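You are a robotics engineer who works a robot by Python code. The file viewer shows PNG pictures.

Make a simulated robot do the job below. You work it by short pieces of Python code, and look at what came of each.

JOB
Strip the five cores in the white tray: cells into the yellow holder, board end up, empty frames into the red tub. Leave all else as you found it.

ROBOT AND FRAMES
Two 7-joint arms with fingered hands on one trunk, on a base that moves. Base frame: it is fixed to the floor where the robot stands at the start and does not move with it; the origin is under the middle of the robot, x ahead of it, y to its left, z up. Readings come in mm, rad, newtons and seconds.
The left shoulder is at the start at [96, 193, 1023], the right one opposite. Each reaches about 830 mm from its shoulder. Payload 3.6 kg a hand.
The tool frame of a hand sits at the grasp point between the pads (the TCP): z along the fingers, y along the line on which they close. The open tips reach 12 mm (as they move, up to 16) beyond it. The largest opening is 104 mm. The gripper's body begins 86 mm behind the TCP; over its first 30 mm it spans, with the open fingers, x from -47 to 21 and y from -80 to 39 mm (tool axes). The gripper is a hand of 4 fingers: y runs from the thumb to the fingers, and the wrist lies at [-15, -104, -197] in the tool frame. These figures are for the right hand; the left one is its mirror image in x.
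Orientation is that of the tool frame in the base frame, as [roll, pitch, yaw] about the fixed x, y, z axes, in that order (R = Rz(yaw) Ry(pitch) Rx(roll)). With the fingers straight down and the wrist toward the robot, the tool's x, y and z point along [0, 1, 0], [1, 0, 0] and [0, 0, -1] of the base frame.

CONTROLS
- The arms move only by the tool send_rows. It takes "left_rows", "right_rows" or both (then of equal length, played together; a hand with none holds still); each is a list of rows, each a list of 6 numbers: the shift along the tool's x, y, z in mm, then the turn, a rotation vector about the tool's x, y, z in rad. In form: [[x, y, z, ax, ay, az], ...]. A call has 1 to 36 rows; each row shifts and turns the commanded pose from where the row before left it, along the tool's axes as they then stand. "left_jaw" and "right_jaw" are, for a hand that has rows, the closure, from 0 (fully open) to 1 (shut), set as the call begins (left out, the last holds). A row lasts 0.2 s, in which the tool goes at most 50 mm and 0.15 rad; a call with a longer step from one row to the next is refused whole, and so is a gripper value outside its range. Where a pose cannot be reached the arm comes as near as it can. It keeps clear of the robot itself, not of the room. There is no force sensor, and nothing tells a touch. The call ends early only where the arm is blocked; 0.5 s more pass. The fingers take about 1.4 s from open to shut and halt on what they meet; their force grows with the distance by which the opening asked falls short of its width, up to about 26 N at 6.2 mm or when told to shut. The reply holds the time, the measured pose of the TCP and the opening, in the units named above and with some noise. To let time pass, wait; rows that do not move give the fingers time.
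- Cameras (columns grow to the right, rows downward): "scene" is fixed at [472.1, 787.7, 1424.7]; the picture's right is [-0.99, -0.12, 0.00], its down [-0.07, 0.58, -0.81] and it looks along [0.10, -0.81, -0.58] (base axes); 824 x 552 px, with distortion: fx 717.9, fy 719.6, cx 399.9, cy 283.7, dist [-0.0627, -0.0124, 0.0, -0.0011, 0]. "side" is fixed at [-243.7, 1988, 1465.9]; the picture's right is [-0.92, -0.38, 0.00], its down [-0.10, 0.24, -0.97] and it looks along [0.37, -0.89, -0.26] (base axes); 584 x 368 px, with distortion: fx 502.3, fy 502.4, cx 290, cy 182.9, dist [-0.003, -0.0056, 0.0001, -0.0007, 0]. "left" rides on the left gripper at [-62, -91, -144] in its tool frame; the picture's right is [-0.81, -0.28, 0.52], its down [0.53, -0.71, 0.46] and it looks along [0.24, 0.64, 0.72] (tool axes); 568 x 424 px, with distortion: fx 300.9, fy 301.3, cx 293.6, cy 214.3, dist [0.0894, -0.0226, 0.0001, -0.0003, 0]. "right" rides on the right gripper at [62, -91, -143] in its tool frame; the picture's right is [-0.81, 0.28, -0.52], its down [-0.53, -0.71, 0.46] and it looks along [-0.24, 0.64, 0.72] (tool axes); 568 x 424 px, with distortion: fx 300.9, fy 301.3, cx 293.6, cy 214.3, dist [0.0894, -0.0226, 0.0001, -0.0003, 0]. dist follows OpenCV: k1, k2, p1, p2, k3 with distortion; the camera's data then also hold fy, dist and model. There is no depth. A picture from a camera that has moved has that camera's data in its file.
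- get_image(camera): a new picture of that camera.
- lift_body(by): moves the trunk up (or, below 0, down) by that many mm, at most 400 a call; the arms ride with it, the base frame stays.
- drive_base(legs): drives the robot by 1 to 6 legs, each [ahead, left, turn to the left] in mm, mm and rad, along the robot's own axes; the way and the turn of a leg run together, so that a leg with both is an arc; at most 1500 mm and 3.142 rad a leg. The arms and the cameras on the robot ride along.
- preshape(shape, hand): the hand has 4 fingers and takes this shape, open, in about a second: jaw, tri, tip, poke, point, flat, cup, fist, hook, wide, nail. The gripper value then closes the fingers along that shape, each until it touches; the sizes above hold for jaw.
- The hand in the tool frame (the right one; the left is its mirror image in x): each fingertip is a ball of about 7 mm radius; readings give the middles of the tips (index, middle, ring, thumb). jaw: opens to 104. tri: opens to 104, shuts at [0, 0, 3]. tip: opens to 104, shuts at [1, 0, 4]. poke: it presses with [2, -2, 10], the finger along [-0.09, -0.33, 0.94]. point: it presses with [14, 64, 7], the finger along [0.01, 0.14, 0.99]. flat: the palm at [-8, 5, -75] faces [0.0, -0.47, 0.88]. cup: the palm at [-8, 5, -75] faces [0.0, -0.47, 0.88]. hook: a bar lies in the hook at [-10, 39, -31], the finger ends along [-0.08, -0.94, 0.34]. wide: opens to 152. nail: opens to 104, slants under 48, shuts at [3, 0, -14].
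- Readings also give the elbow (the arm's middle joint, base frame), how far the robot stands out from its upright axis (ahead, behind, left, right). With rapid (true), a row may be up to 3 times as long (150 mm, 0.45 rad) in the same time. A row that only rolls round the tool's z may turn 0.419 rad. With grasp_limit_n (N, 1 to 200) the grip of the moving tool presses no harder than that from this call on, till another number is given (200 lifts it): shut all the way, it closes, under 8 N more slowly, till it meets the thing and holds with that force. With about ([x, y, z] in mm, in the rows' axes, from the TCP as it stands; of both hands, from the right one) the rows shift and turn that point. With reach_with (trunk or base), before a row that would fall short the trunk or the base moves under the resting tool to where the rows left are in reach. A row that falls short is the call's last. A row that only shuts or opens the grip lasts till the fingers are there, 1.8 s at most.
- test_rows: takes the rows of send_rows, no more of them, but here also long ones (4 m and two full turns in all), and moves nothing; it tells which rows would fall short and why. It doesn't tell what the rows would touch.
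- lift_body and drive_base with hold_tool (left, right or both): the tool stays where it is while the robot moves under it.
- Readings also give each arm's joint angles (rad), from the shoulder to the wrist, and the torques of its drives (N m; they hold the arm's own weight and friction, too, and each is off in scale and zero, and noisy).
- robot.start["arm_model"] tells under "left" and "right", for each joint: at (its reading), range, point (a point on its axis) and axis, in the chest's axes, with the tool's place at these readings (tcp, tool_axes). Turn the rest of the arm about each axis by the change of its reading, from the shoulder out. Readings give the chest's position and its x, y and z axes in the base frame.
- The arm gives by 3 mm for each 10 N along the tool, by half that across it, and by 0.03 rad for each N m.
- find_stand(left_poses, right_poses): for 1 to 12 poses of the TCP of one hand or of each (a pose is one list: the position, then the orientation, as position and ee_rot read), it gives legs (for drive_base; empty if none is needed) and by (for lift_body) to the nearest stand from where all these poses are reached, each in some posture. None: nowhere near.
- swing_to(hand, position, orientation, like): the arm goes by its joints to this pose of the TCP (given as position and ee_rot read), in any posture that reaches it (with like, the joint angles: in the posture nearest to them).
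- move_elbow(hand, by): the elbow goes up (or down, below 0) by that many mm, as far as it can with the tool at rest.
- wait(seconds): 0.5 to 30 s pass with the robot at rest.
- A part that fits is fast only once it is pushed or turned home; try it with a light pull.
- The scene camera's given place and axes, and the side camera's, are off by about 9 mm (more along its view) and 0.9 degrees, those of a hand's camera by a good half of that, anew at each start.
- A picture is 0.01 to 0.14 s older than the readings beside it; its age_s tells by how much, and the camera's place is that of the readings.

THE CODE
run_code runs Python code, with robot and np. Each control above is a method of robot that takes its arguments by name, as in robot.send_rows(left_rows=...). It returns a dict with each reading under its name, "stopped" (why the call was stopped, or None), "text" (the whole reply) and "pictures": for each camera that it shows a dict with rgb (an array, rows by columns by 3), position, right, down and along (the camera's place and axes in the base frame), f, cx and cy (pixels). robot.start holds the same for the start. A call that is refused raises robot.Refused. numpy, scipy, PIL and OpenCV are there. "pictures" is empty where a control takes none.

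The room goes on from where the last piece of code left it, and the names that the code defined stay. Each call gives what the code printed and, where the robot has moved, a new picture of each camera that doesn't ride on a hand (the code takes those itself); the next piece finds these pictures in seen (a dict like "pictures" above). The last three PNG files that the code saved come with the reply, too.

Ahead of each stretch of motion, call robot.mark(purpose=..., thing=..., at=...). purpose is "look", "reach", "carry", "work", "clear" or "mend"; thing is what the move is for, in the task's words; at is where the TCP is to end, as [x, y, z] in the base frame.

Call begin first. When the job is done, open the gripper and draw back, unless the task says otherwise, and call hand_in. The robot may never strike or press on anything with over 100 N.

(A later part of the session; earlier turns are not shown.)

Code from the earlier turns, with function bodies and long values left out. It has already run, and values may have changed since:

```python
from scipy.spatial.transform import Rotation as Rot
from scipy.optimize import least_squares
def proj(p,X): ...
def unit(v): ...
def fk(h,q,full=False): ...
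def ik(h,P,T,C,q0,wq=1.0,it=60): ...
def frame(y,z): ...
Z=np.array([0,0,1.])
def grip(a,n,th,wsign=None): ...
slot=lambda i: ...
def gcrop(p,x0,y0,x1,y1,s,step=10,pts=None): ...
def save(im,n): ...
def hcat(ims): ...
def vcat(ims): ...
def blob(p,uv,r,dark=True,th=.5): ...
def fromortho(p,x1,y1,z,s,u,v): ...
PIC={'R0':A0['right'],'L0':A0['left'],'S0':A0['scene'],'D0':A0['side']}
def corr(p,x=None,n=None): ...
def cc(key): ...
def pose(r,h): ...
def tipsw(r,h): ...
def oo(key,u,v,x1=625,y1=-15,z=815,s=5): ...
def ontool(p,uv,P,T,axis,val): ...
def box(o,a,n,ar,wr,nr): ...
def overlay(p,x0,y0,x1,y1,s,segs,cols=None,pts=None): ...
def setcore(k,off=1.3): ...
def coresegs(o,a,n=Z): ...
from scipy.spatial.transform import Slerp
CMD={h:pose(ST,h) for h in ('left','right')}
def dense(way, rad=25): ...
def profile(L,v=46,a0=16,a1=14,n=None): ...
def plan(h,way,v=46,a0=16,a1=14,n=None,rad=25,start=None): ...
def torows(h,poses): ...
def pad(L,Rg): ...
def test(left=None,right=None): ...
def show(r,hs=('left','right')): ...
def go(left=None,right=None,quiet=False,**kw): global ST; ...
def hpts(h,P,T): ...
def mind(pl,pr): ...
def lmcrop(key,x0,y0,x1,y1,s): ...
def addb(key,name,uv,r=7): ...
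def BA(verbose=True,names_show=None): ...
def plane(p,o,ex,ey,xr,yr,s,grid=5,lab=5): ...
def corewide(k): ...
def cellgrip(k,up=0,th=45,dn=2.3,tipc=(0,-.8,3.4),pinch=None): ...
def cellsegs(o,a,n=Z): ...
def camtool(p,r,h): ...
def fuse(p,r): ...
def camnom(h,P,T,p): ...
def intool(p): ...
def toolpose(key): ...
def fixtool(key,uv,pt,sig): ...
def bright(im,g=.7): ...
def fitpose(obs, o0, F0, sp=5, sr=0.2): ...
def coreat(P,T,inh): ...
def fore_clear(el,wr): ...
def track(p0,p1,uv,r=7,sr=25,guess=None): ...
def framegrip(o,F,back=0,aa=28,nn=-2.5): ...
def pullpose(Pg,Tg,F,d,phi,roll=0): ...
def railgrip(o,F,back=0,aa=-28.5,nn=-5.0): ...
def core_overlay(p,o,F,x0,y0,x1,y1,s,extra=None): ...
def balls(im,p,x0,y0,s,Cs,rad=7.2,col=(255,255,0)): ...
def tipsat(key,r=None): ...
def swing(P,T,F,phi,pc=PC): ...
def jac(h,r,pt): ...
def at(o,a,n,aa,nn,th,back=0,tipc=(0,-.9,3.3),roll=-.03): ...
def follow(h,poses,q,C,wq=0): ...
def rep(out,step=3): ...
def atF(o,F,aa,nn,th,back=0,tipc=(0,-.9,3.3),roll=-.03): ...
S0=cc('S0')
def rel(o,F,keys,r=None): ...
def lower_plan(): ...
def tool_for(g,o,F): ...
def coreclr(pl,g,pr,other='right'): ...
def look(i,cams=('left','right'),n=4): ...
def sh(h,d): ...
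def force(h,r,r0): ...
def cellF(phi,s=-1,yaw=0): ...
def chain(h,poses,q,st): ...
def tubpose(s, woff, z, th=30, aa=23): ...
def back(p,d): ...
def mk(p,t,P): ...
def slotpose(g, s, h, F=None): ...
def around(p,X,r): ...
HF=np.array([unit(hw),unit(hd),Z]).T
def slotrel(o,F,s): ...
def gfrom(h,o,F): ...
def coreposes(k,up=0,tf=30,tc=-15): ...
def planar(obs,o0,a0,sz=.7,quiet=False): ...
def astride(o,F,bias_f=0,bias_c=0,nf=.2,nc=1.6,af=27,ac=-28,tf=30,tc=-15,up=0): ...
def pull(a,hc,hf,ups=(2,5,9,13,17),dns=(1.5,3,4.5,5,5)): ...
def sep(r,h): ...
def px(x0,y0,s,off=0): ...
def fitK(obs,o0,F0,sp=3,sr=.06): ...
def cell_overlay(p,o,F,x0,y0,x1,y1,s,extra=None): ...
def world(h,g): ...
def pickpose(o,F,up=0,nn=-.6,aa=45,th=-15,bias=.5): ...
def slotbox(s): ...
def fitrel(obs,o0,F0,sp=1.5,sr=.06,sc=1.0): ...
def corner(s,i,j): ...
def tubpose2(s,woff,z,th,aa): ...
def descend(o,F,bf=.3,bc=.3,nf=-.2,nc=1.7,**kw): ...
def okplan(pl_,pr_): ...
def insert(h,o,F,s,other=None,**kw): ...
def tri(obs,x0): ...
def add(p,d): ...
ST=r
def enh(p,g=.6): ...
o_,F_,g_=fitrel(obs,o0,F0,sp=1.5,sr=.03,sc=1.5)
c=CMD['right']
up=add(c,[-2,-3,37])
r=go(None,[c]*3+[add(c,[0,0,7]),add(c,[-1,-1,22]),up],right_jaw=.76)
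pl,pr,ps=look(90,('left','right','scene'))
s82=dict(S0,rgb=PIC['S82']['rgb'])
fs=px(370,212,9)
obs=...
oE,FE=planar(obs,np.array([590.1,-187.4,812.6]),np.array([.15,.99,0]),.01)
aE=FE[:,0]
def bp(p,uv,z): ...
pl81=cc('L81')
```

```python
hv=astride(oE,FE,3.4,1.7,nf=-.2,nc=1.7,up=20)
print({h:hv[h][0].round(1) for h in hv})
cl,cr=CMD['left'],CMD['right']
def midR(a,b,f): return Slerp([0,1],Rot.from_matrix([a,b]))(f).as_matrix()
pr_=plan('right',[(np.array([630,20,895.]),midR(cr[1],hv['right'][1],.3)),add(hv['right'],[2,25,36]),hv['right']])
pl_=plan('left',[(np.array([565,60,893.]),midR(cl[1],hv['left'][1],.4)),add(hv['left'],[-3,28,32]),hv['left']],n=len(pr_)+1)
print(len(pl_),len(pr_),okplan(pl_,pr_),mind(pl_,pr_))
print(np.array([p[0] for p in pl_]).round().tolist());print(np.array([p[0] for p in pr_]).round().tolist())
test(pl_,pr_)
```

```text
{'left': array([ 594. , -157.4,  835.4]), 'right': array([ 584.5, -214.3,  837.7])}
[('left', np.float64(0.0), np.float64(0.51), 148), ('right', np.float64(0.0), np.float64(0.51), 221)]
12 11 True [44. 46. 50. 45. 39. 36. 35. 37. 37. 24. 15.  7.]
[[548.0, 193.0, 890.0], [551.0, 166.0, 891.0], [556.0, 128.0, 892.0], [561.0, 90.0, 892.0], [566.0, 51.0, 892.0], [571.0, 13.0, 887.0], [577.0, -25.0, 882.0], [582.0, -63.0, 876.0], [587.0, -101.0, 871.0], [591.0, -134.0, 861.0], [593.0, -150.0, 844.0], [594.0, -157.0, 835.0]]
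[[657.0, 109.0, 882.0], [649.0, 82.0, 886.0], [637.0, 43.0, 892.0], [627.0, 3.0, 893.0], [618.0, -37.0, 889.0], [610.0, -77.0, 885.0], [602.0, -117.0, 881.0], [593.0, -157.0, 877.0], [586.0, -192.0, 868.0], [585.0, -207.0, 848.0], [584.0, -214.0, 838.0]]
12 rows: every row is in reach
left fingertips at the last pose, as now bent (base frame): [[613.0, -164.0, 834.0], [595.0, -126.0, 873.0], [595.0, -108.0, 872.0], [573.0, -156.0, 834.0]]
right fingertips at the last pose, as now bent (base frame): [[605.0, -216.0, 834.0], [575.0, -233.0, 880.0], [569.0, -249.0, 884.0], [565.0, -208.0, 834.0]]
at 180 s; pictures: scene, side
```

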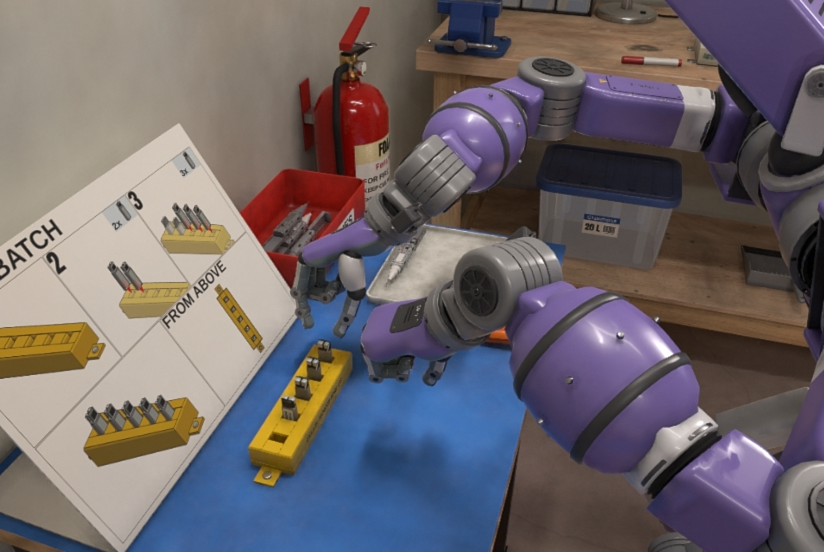

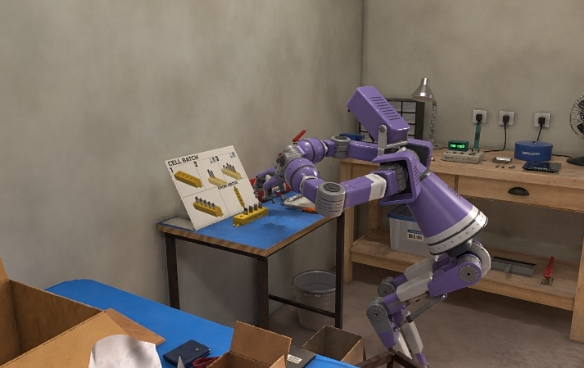

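```python
mk('reach','fifth core',astride(oE,FE,3.4,1.7,nf=-.2,nc=1.7)['right'][0])
r=go(pl_,pr_,left_jaw=.795,right_jaw=.828)
print(sep(r,'left'));print(sep(r,'right'))
pl,pr,ps=look(91,('left','right','scene'))
bl=around(pl,oE+aE*3,75);br=around(pr,oE+aE*3,75);print(bl,br)
save(hcat([gcrop(pl,*bl,5),gcrop(pr,*br,5)]),'a.png')
save(hcat([core_overlay(pl,oE,FE,*bl,5),core_overlay(pr,oE,FE,*br,5)]),'b.png')
```

```text
left P [ 592.3 -161.2  836.8] err [-1.73 -3.79  1.37] rot err [ 4. -2. -2.] w 20.0 tips [[0.1, 18.1, 4.1], [9.1, -4.5, -46.7], [24.8, -6.7, -54.7], [0.2, -19.0, 3.0]] 
   q [1.963, 0.22, -1.321, 1.56, 0.874, -1.049, 1.356] tq [15.15, -0.61, 6.62, 2.15, -0.41, 0.67, 0.15] elbow [398.5, 234.0, 949.9]
right P [ 584.9 -213.2  839.4] err [0.42 1.1  1.72] rot err [5. 1. 2.] w 17.5 tips [[0.6, 16.5, 3.6], [-8.4, -4.0, -46.6], [-25.7, -7.3, -54.6], [0.4, -17.3, 2.9]] 
   q [2.3, 1.115, -1.676, 2.0, 1.042, -1.042, 1.335] tq [12.41, -1.56, 8.29, 0.17, -0.4, 0.33, 0.1] elbow [261.2, -459.8, 1030.3]
t 182.5 stopped None chest [79.9, -0.0, 1034.2]
(182.5, 'sep', np.float64(37.1), 'w', 20.0, [0.1, 18.1, 4.1], [0.2, -19.0, 3.0], 'mid', np.float64(-46.7), 'dz', np.float64(1.4), array([ 3.1, -2. , -2. ]))
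(182.5, 'sep', np.float64(33.8), 'w', 17.5, [0.6, 16.5, 3.6], [0.4, -17.3, 2.9], 'mid', np.float64(-46.6), 'dz', np.float64(1.7), array([-5.4, -1.9, -2.5]))
(248, 200, 398, 350) (164, 194, 314, 344)
at 183 s; pictures: scene, side, a.png, b.png
```

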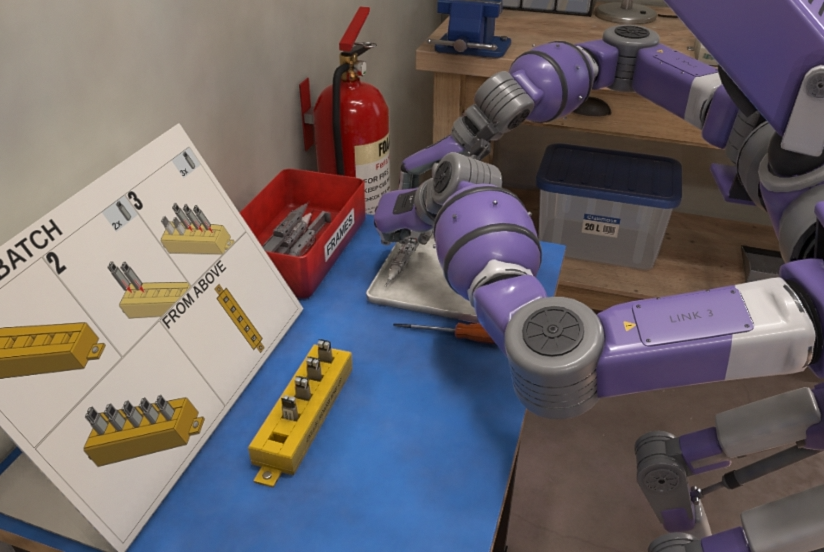

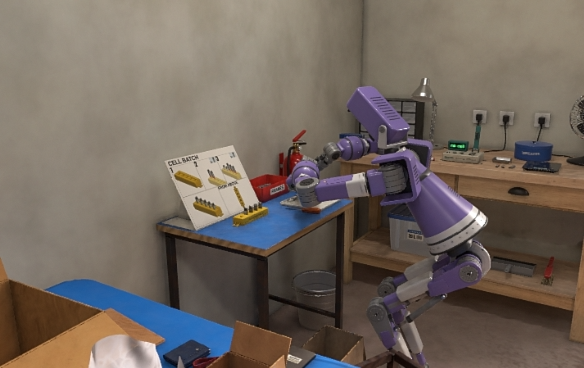

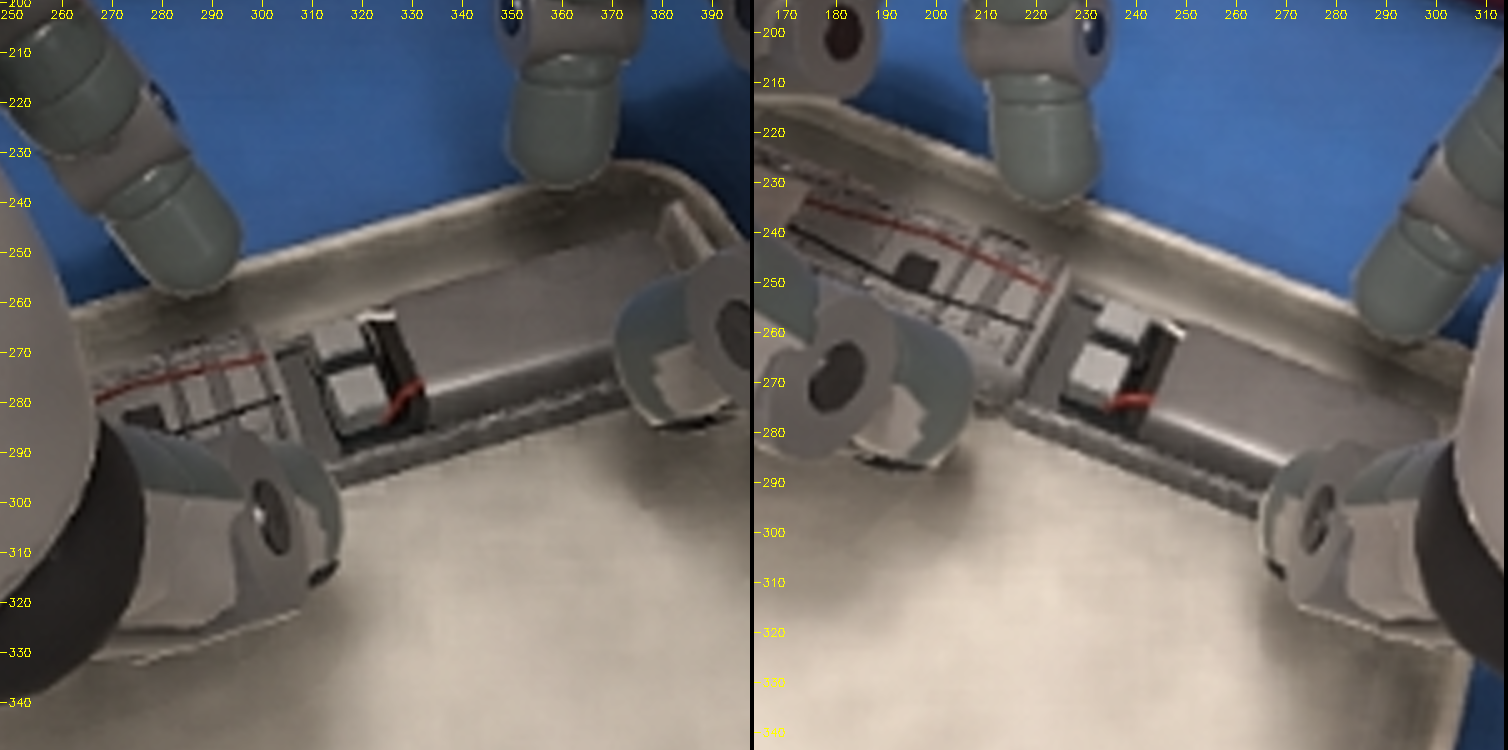

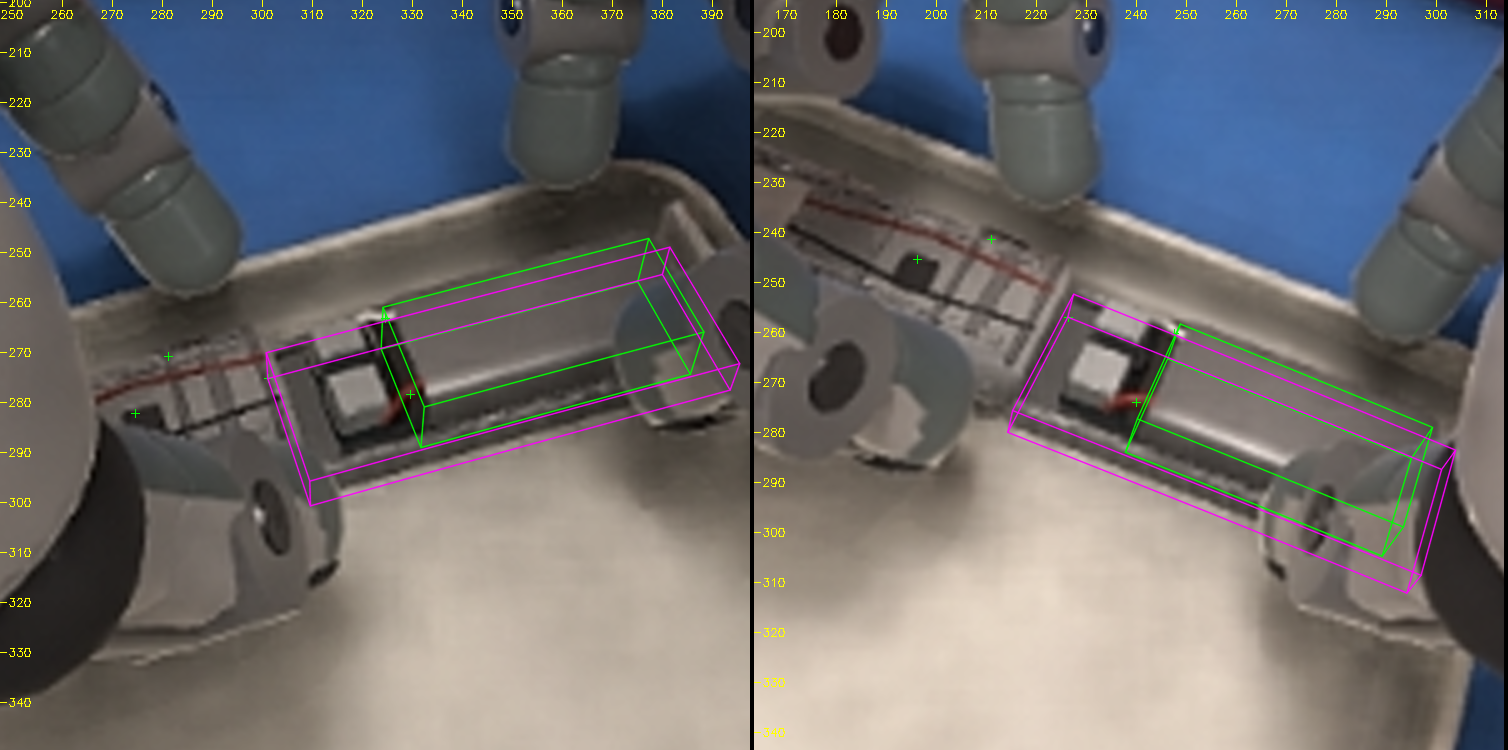

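```python
fl=px(248,200,5);fr=px(164,194,5,754)
oL=[(pl,'cf',fl(354,387)),(pl,'cn',fl(337,339)),(pl,'red',fl(420,386)),(pl,'white',fl(392,317)),(pl,'tm',fl(657,226))]
oR=[(pr,'cf',fr(1098,367)),(pr,'cn',fr(1123,318)),(pr,'red',fr(1152,402)),(pr,'white',fr(1178,333)),(pr,'chip',fr(916,270)),(pr,'tm',fr(1440,422))]
o1,F1=planar(oL,oE,aE,.01);o2,F2=planar(oR,oE,aE,.01);o3,F3=planar(oL+oR,oE,aE,.01);o4,F4=planar(oL+oR,oE,aE,1)
for o_ in (o1,o2,o3,o4): print(((o_-oE)@FE).round(1))
for nm,p,o_,F_,uv in [('L',pl,o1,F1,fl(300,250)),('L',pl,o1,F1,fl(480,200)),('L',pl,o1,F1,fl(100,308)),('R',pr,o2,F2,fr(1110,222)),('R',pr,o2,F2,fr(1340,315)),('R',pr,o2,F2,fr(900,143))]:
    print(nm,[((bp(p,uv,z)-o_)@F_).round(1).tolist() for z in (814,816)])
# triangulate the rim line
def res(x):
    out=[]
    for p,o_,F_,uvs in [(pl,o1,F1,[fl(300,250),fl(480,200),fl(100,308)]),(pr,o2,F2,[fr(1110,222),fr(1340,315),fr(900,143)]),(s82,oE,FE,[px(370,212,9)(335,125),px(370,212,9)(235,285)])]:
        for uv in uvs:
            X=(bp(p,uv,x[0])-o_)@F_;out.append(X[1]-x[1]-x[2]*X[0])
    return out
s=least_squares(res,[814,-22,0]);print(s.x,np.round(s.fun,1))
print(ST['left_position'],CMD['left'][0],toolpose('L91')[0],toolpose('R91')[0])
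```

```text
res [ 0.7  0.6  0.  -0.1  0.3 -0.5  0.  -0.9 -1.   1.2] o [ 592.59 -187.84  812.6 ] a [0.19 0.98 0.  ]
res [-0.   0.7 -0.7  0.7 -0.3 -0.1  0.3 -0.1  1.  -0.4 -0.5 -0.6] o [ 592.51 -187.48  812.6 ] a [0.16 0.99 0.  ]
res [ 0.6  1.  -0.2  0.3  0.2 -0.3 -0.3 -0.7 -1.7  0.9  0.2  0.6 -0.4  0.7 -0.1 -0.1  0.6  0.   1.5 -0.7 -0.3 -0.1] o [ 592.49 -187.63  812.6 ] a [0.17 0.98 0.  ]
res [ 0.9  0.9 -0.   0.1  0.6 -0.4 -0.  -0.9 -1.1  0.5 -0.2  0.5 -0.7  0.5 -0.4 -0.2  0.4 -0.1  0.8 -1.  -0.1 -0.1] o [ 591.77 -187.36  814.  ] a [0.17 0.98 0.  ]
[-1.4 -1.   0. ]
[-1.  -0.9  0. ]
[-1.2 -0.9  0. ]
[-1.1 -0.1  1.4]
L [[8.1, -20.8, 1.4], [8.5, -19.4, 3.4]]
L [[-18.5, -21.3, 1.4], [-17.8, -19.9, 3.4]]
L [[36.6, -20.0, 1.4], [36.6, -18.6, 3.4]]
R [[15.6, -20.2, 1.4], [15.4, -18.9, 3.4]]
R [[-20.0, -19.3, 1.4], [-19.8, -18.0, 3.4]]
R [[46.7, -20.2, 1.4], [46.2, -18.9, 3.4]]
[799.72 -30.1    0.01] [-0.7 -0.9 -0.1  0.4  1.8 -0.  -0.3 -0.2]
[592.3, -161.2, 836.8] [ 594.03 -157.41  835.43] [ 593.01 -159.99  837.29] [ 584.59 -213.26  838.59]
at 183 s; pictures: none, as the robot has not moved
```

```python
oE,FE=o3,F3;aE=FE[:,0]
def both(bf,bc,uf,uc): return astride(oE,FE,bf,bc,nf=-.2+uf,nc=1.7+uc)
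ps_=[both(1.8,1.5,16,14),both(1.6,1.5,11,8.5),both(1.6,1.5,8.5,5.6)]
r0=ST
r=go([p['left'] for p in ps_],[p['right'] for p in ps_])
print(force('left',r,r0).round(1),force('right',r,r0).round(1))
pl,pr,ps=look(92,('left','right','scene'))
for k in('L92','R92'): print(((tipsat(k)[[0,3]]-oE)@FE).round(1).tolist())
save(hcat([gcrop(pl,*bl,5),gcrop(pr,*br,5)]),'a.png')
save(hcat([core_overlay(pl,oE,FE,*bl,5),core_overlay(pr,oE,FE,*br,5)]),'b.png')
```

```text
left P [ 595.1 -160.9  825.1] err [-0.65 -1.88  1.17] rot err [ 3. -3. -2.] w 20.1 tips [[0.1, 18.1, 4.1], [9.1, -4.5, -46.7], [24.8, -6.7, -54.7], [0.2, -19.0, 3.0]] 
   q [1.941, 0.216, -1.33, 1.559, 0.833, -1.044, 1.386] tq [14.63, -0.71, 6.0, 2.1, -0.25, 0.52, 0.14] elbow [395.5, 233.6, 945.3]
right P [ 586.5 -214.2  822.1] err [ 0.56  1.63 -1.18] rot err [4. 3. 1.] w 17.5 tips [[0.6, 16.5, 3.6], [-8.4, -4.0, -46.6], [-25.7, -7.3, -54.6], [0.4, -17.3, 2.9]] 
   q [2.295, 1.115, -1.723, 1.986, 1.023, -0.983, 1.328] tq [12.52, -0.73, 8.45, 0.23, -0.29, 0.37, 0.02] elbow [259.8, -459.1, 1031.7]
t 183.6 stopped None chest [79.8, -0.0, 1034.3]
[0.3 0.2 1.1] [ 2.   1.3 -1.3]
[[25.1, -14.8, 9.3], [25.3, 22.4, 9.2]]
[[-27.0, -15.2, 7.6], [-27.1, 18.6, 7.4]]
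at 184 s; pictures: scene, side, a.png, b.png
```

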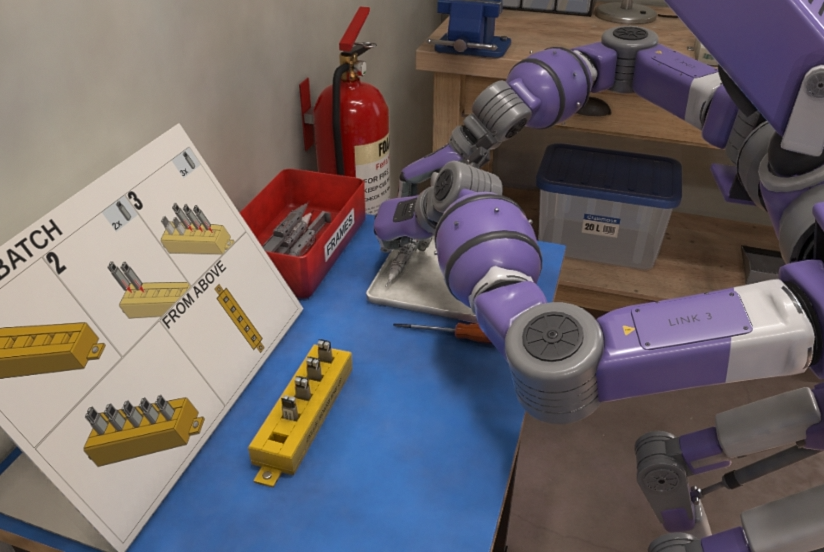

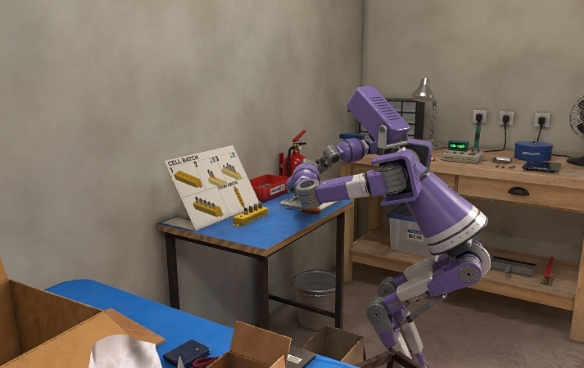

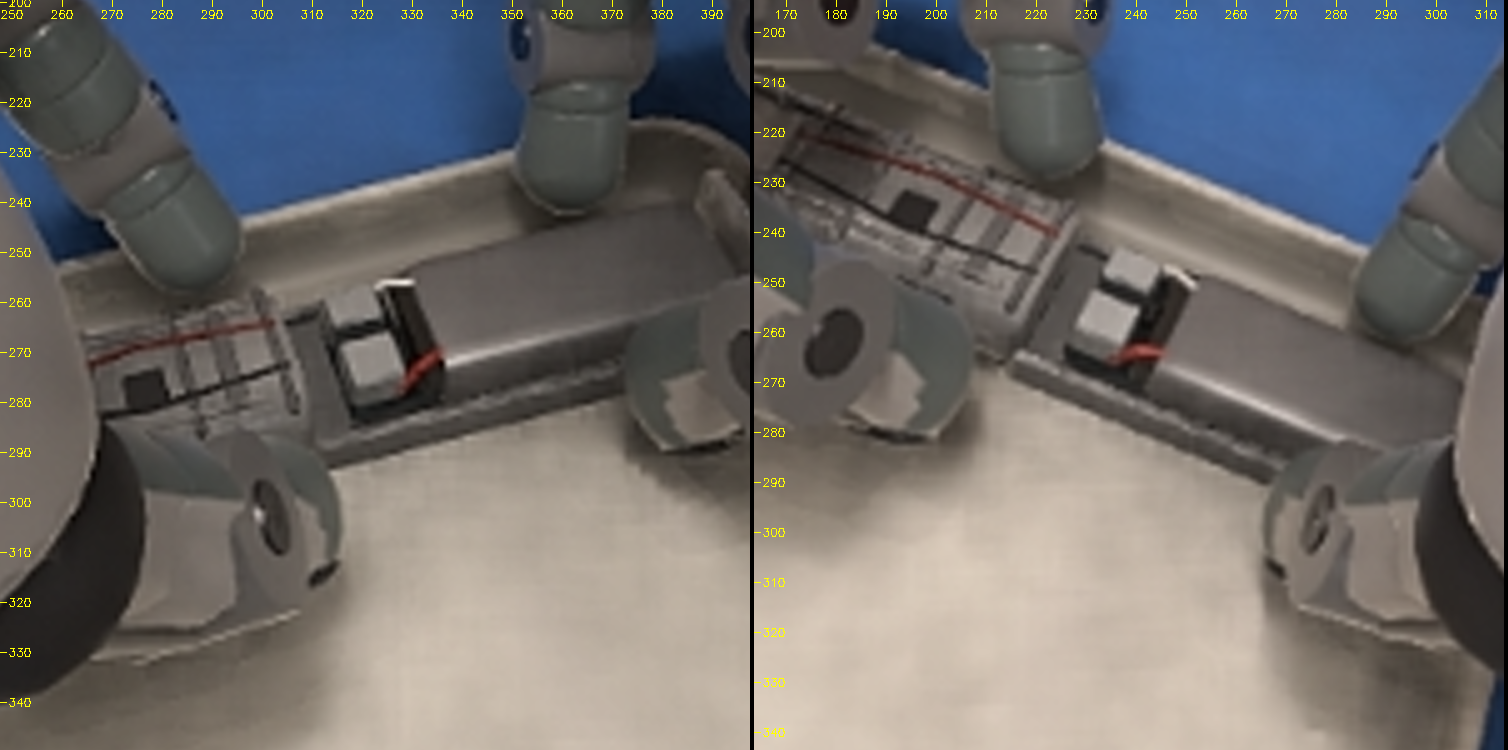

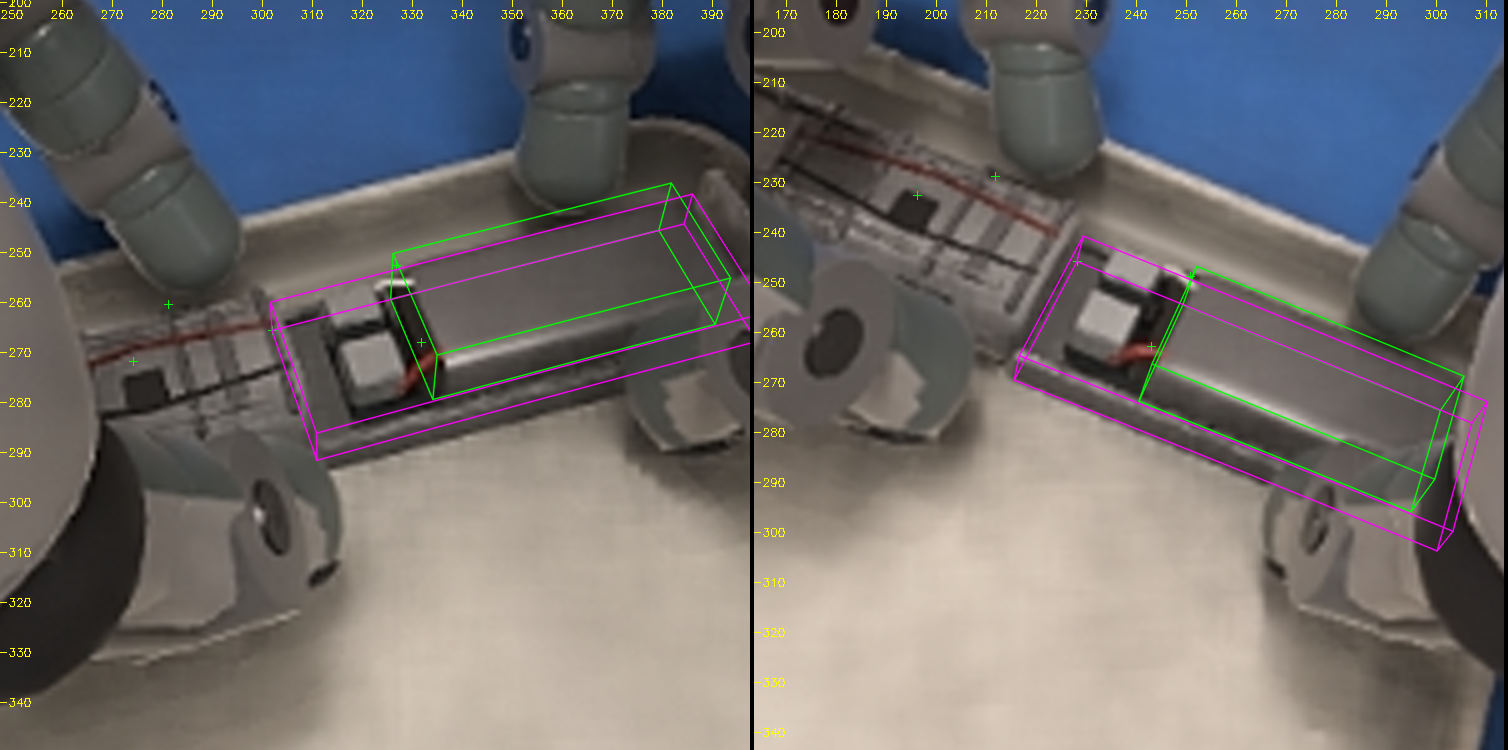

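```python
obs=[('L92','cf',fl(369,357)),('L92','cn',fl(354,305)),('L92','red',fl(441,354)),('L92','white',fl(411,284)),('L92','chip',fl(145,387)),('L92','tm',fl(685,197)),
('R92','cf',fr(1108,314)),('R92','cn',fr(1133,267)),('R92','red',fr(1162,352)),('R92','white',fr(1193,284)),('R92','chip',fr(914,210))]
o_,F_,g_=fitrel(obs,oE,FE,sp=1,sr=.015,sc=1.2)
ps_=[both(4.5,4.2,7.5,5),both(8.5,8.1,6,3.8),both(8.5,8,3,1.8),both(7.9,7.6,-.3,0)]
r0=ST
r=go([p['left'] for p in ps_],[p['right'] for p in ps_])
print(force('left',r,r0).round(1),force('right',r,r0).round(1))
pl,pr,ps=look(93,('left','right','scene'))
for k in('L93','R93'): print(((tipsat(k)[[0,3]]-oE)@FE).round(1).tolist())
save(hcat([gcrop(pl,*bl,5),gcrop(pr,*br,5)]),'a.png')
```

```text
res [ 0.7  0.9 -0.7  0.6 -0.   0.1 -0.5 -0.7  0.5 -0.6 -0.1 -0.4 -0.5  0.9 -0.6  0.3 -0.1  0.1  0.1 -0.5  0.9 -0.8] shifts [ 1.5  0.1  0.1 -0.1  0.5 -0.6] moved [-0.6  0.9  0.3] [0.3 0.5 0.5]
left tips in thing [[25.9, -17.3, 9.4], [26.4, 19.8, 9.1]] true-cmd [-0.5 -1.5  1.2]
right tips in thing [[-26.1, -15.7, 6.5], [-25.9, 18.1, 6.1]] true-cmd [ 0.2  1.  -0.8]
left P [ 590.1 -157.4  815.9] err [0.55 0.53 0.77] rot err [ 1.  0. -2.] w 20.4 tips [[0.1, 18.1, 4.1], [9.1, -4.5, -46.7], [24.8, -6.7, -54.7], [0.2, -19.0, 3.0]] 
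   q [1.92, 0.227, -1.335, 1.581, 0.812, -1.044, 1.4] tq [14.65, -1.3, 5.57, 1.61, -0.25, 0.49, 0.02] elbow [395.7, 234.4, 935.2]
right P [ 580.3 -212.6  817.2] err [ 0.36  2.18 -0.48] rot err [ 4.  3. -1.] w 17.4 tips [[0.6, 16.5, 3.6], [-8.4, -4.0, -46.6], [-25.7, -7.3, -54.6], [0.4, -17.3, 2.9]] 
   q [2.281, 1.127, -1.721, 2.012, 1.0, -0.984, 1.346] tq [12.13, -0.67, 8.16, 0.31, -0.37, 0.38, 0.07] elbow [257.0, -462.2, 1029.2]
t 185.0 stopped None chest [79.6, 0.1, 1034.4]
[-1.9  2.3  1.4] [0.1 0.  0.7]
[[26.2, -10.7, 1.7], [26.4, 26.4, 1.6]]
[[-26.7, -8.1, 2.7], [-26.7, 25.7, 2.5]]
at 185 s; pictures: scene, side, a.png
```

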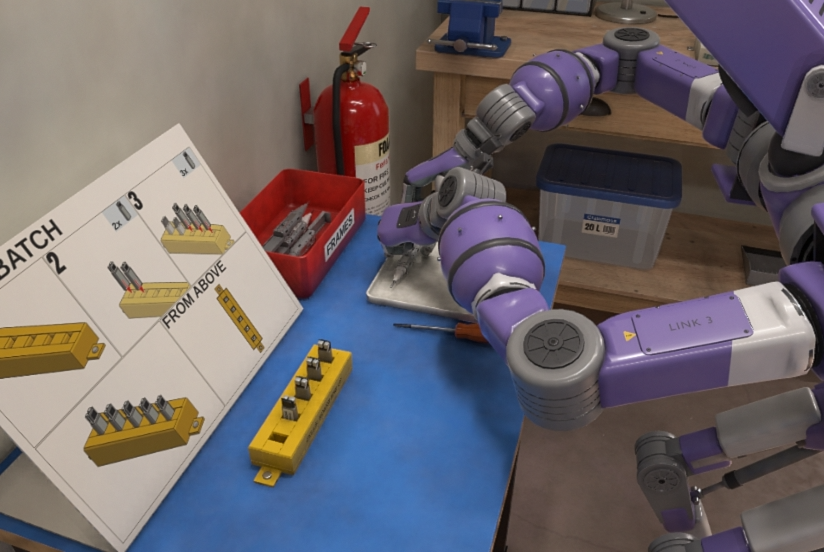

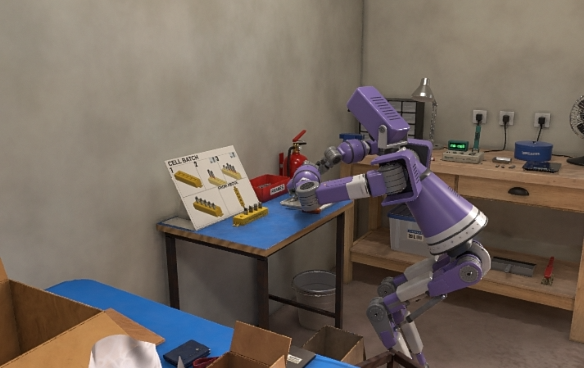

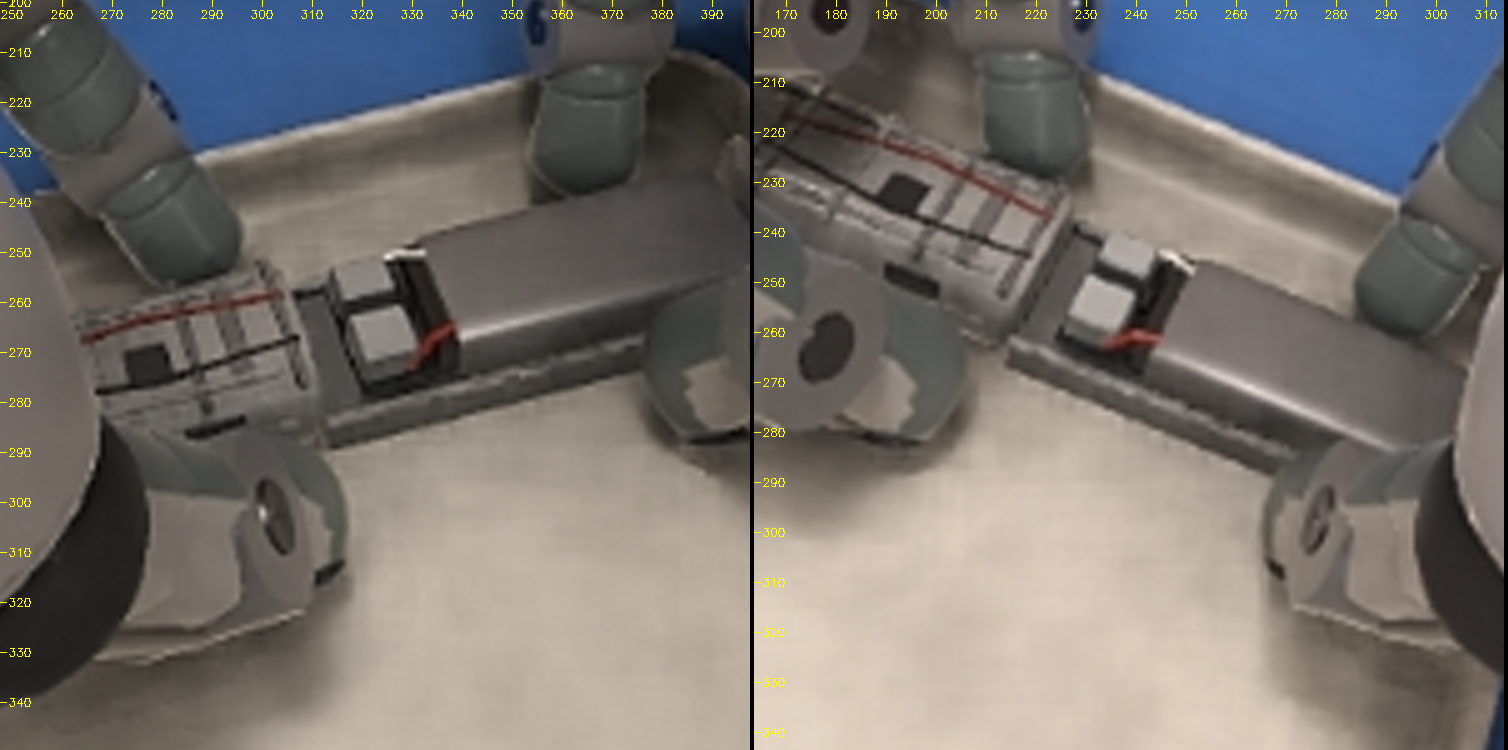

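```python
obs=[('L93','cf',fl(382,334)),('L93','cn',fl(364,279)),('L93','red',fl(454,329)),('L93','white',fl(424,256)),('L93','chip',fl(148,364)),
('R93','cf',fr(1103,304)),('R93','cn',fr(1128,254)),('R93','red',fr(1157,341)),('R93','white',fr(1192,267)),('R93','chip',fr(903,192))]
o_,F_,g_=fitrel(obs,oE+FE[:,1]*7.5,FE,sp=1.5,sr=.02,sc=1.2)
print(o_,F_[:,0])
for k in ('L52','L53','L54','L50','L51','L49','L48'):
    if k in PIC and 'rd' in PIC[k]: rd=PIC[k]['rd'];print(k,rd['clock'],rd['left_position'],rd['right_position'],rd['right_gripper_width'])
```

```text
res [ 0.5  0.6 -0.7  0.5  0.4  0.  -0.5 -0.7  0.3 -0.4 -0.5  0.3 -0.5  0.   0.3 -0.2 -0.1  0.1  0.8 -0.2] shifts [-0.   0.1 -0.2  0.8 -0.2 -0.5] moved [-0.1  1.3  1.2] [-0.   1.   0.8]
left tips in thing [[26.2, -19.8, 0.7], [26.9, 17.3, 0.7]] true-cmd [ 0.4 -0.7  2.1]
right tips in thing [[-26.9, -17.3, 0.6], [-26.5, 16.5, 0.4]] true-cmd [0.2 0.8 0. ]
[ 583.83 -186.24  813.78] [ 0.16  0.99 -0.02]
L52 99.4 [478.9, -137.9, 816.1] [464.5, -193.1, 821.0] 8.4
L53 101.4 [479.6, -137.6, 819.1] [465.7, -191.6, 825.1] 7.3
L54 102.3 [480.2, -137.7, 815.7] [465.1, -194.9, 837.2] 7.0
L50 95.0 [477.9, -137.9, 816.0] [465.7, -193.2, 816.8] 12.2
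L51 96.7 [477.8, -138.0, 816.0] [466.1, -192.3, 817.2] 11.6
L49 91.6 [477.8, -137.8, 815.9] [465.9, -193.2, 816.7] 30.1
L48 89.7 [478.4, -138.5, 816.0] [465.0, -195.2, 831.8] 0.0
at 185 s; pictures: none, as the robot has not moved
```

```python
oE2,FE2=o_,F_;aE=unit(F_[:,0]*[1,1,0])
mk('work','cell of the fifth core',CMD['right'][0]+[0,0,24])
r49=ST
Lg=add(CMD['left'],FE[:,1]*.6-Z*.8);Rg=add(CMD['right'],Z*2.8-aE*.6)
r=go([Lg]*2,[Rg]*2,left_jaw=1,grasp_limit_n=200,quiet=True)
print(sep(r,'left'));print(sep(r,'right'))
r=go([Lg]*6,[Rg]*6,left_jaw=1,right_jaw=1,grasp_limit_n=200)
print(sep(r,'left'));print(sep(r,'right'))
pl,pr=look(94)
save(hcat([gcrop(pl,*bl,5),gcrop(pr,*br,5)]),'a.png')
```

```text
(185.8, 'sep', np.float64(28.7), 'w', 15.0, [-1.2, 12.3, 4.3], [-1.4, -16.4, 3.3], 'mid', np.float64(-49.5), 'dz', np.float64(2.3), array([-0.9,  1.2,  1.7]))
(185.8, 'sep', np.float64(33.8), 'w', 17.7, [0.6, 16.5, 3.6], [0.4, -17.3, 2.9], 'mid', np.float64(-46.6), 'dz', np.float64(0.4), array([ 0.5,  0.4, -0.9]))
left P [ 587.7 -157.6  816.6] err [-1.25  0.23  2.27] rot err [ 1. -1. -4.] w 12.6 tips [[-1.2, 12.3, 4.3], [8.0, -1.9, -58.2], [24.3, -4.3, -65.2], [-1.0, -14.3, 3.3]] 
   q [1.918, 0.229, -1.335, 1.587, 0.806, -1.044, 1.401] tq [14.03, -0.94, 5.13, 1.7, -0.34, 0.34, 0.07] elbow [395.2, 234.1, 939.7]
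right P [ 580.8 -213.5  820.6] err [0.96 1.87 0.12] rot err [ 4.  3. -1.] w 9.2 tips [[1.7, 9.6, 4.4], [-8.8, -2.9, -58.0], [-24.9, -4.4, -65.7], [-0.7, -13.7, 2.4]] 
   q [2.285, 1.127, -1.717, 2.009, 1.007, -0.988, 1.34] tq [12.15, -1.0, 8.48, 0.82, -0.24, 0.54, 0.08] elbow [257.0, -462.2, 1029.2]
t 187.7 stopped None chest [79.7, -0.0, 1034.3]
(187.7, 'sep', np.float64(26.6), 'w', 12.6, [-1.2, 12.3, 4.3], [-1.0, -14.3, 3.3], 'mid', np.float64(-58.2), 'dz', np.float64(2.3), array([ 0.7, -0.9,  0.7]))
(187.7, 'sep', np.float64(23.5), 'w', 9.2, [1.7, 9.6, 4.4], [-0.7, -13.7, 2.4], 'mid', np.float64(-58.0), 'dz', np.float64(0.1), array([ 0.9, -0.8, -0.6]))
at 188 s; pictures: scene, side, a.png
```

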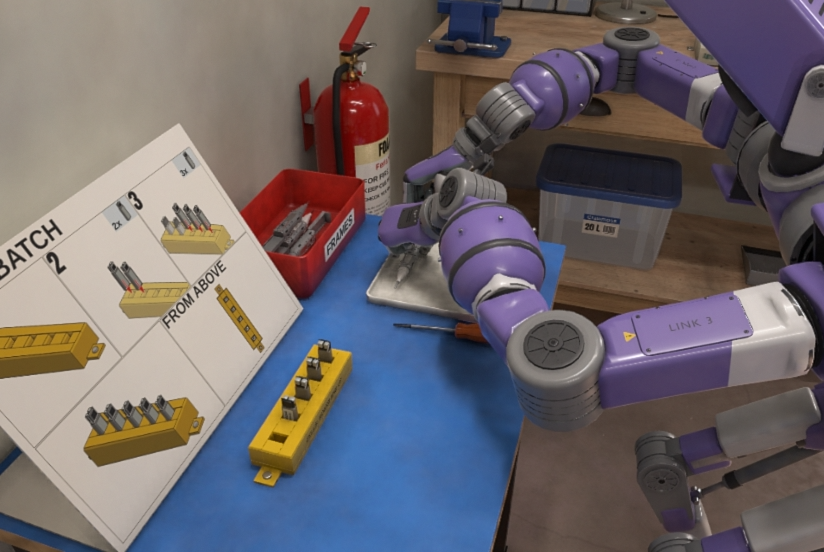

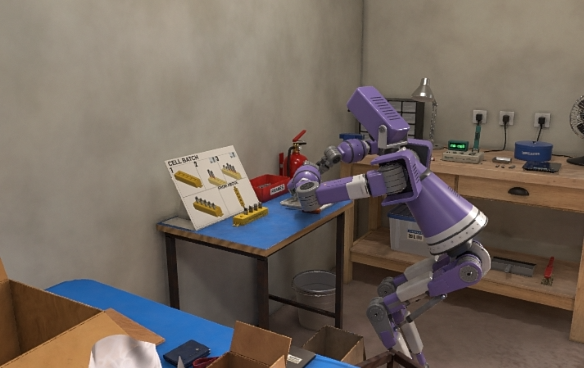

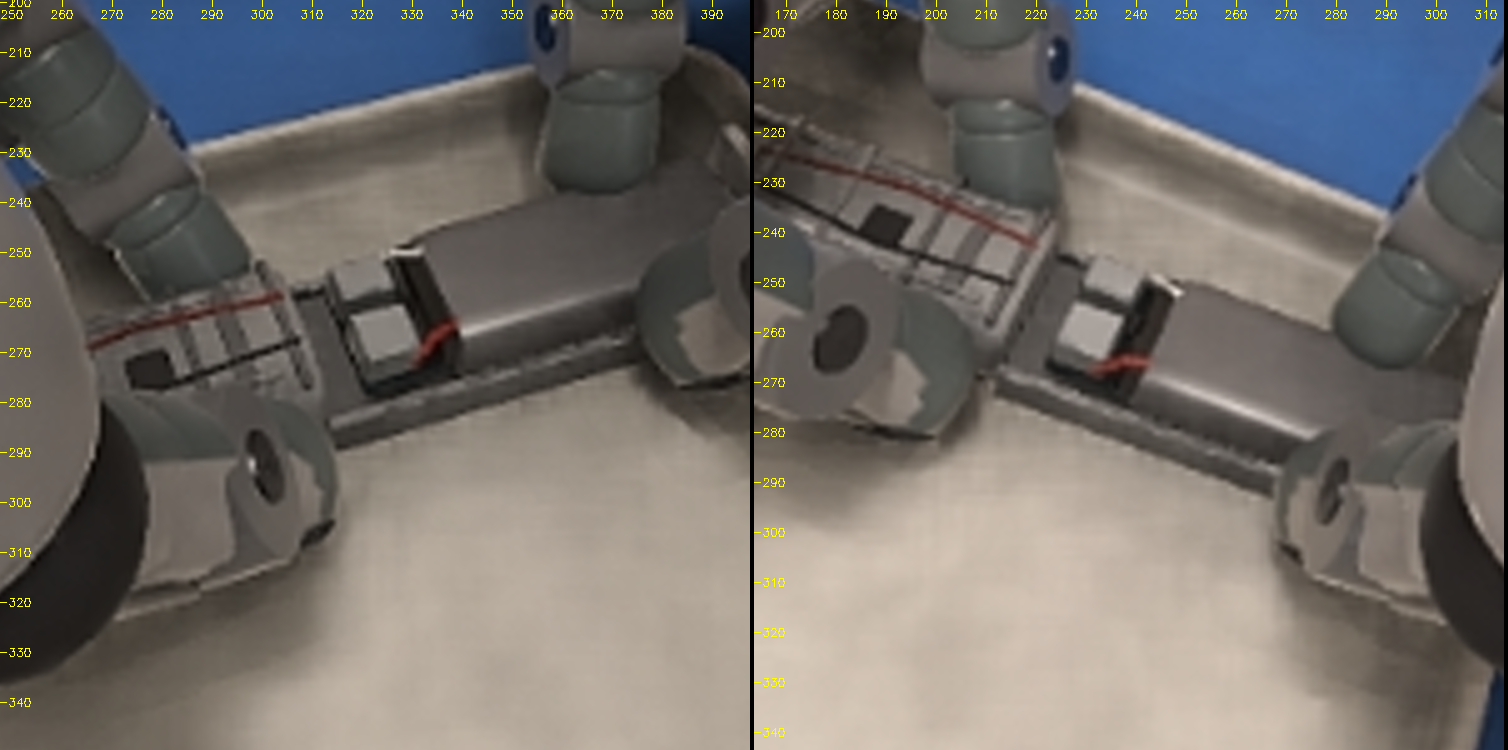

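```python
r=pull(aE,'right','left',ups=(.3,.8,1.5,2.5,4,8,15,21),dns=(0,.3,.8,1.5,2.5,4,5,5))
print(sep(r,'left'));print(sep(r,'right'))
pl,pr=look(95)
save(hcat([gcrop(pl,260,170,410,320,5),gcrop(pr,*br,5)]),'a.png')
```

```text
left P [ 589.7 -158.1  815.5] err [0.86 0.46 6.11] rot err [-2. -0. -4.] w 12.6 tips [[-1.2, 12.3, 4.3], [8.0, -1.9, -58.2], [24.3, -4.3, -65.2], [-1.0, -14.3, 3.3]] 
   q [1.915, 0.229, -1.333, 1.58, 0.808, -1.038, 1.398] tq [11.16, -0.39, 2.77, 0.9, -0.08, -0.3, -0.09] elbow [391.3, 232.4, 935.9]
right P [ 581.  -215.9  841.1] err [ 1.56  1.95 -0.23] rot err [4. 3. 1.] w 0.0 tips [[1.8, 2.0, 3.2], [-8.5, -4.8, -53.6], [-24.6, -7.0, -60.8], [-3.7, -3.1, 1.9]] 
   q [2.316, 1.138, -1.688, 2.011, 1.066, -1.023, 1.3] tq [11.73, -0.97, 8.22, 0.24, -0.41, 0.42, 0.07] elbow [253.6, -466.3, 1034.1]
t 190.5 stopped None chest [79.4, -0.3, 1033.8]
(190.5, 'sep', np.float64(26.6), 'w', 12.6, [-1.2, 12.3, 4.3], [-1.0, -14.3, 3.3], 'mid', np.float64(-58.2), 'dz', np.float64(6.1), array([ 0.4, -0.5,  6.5]))
(190.5, 'sep', np.float64(7.6), 'w', 0.0, [1.8, 2.0, 3.2], [-3.7, -3.1, 1.9], 'mid', np.float64(-53.6), 'dz', np.float64(-0.2), array([-1.1, -0.6,  0.9]))
at 191 s; pictures: scene, side, a.png
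```

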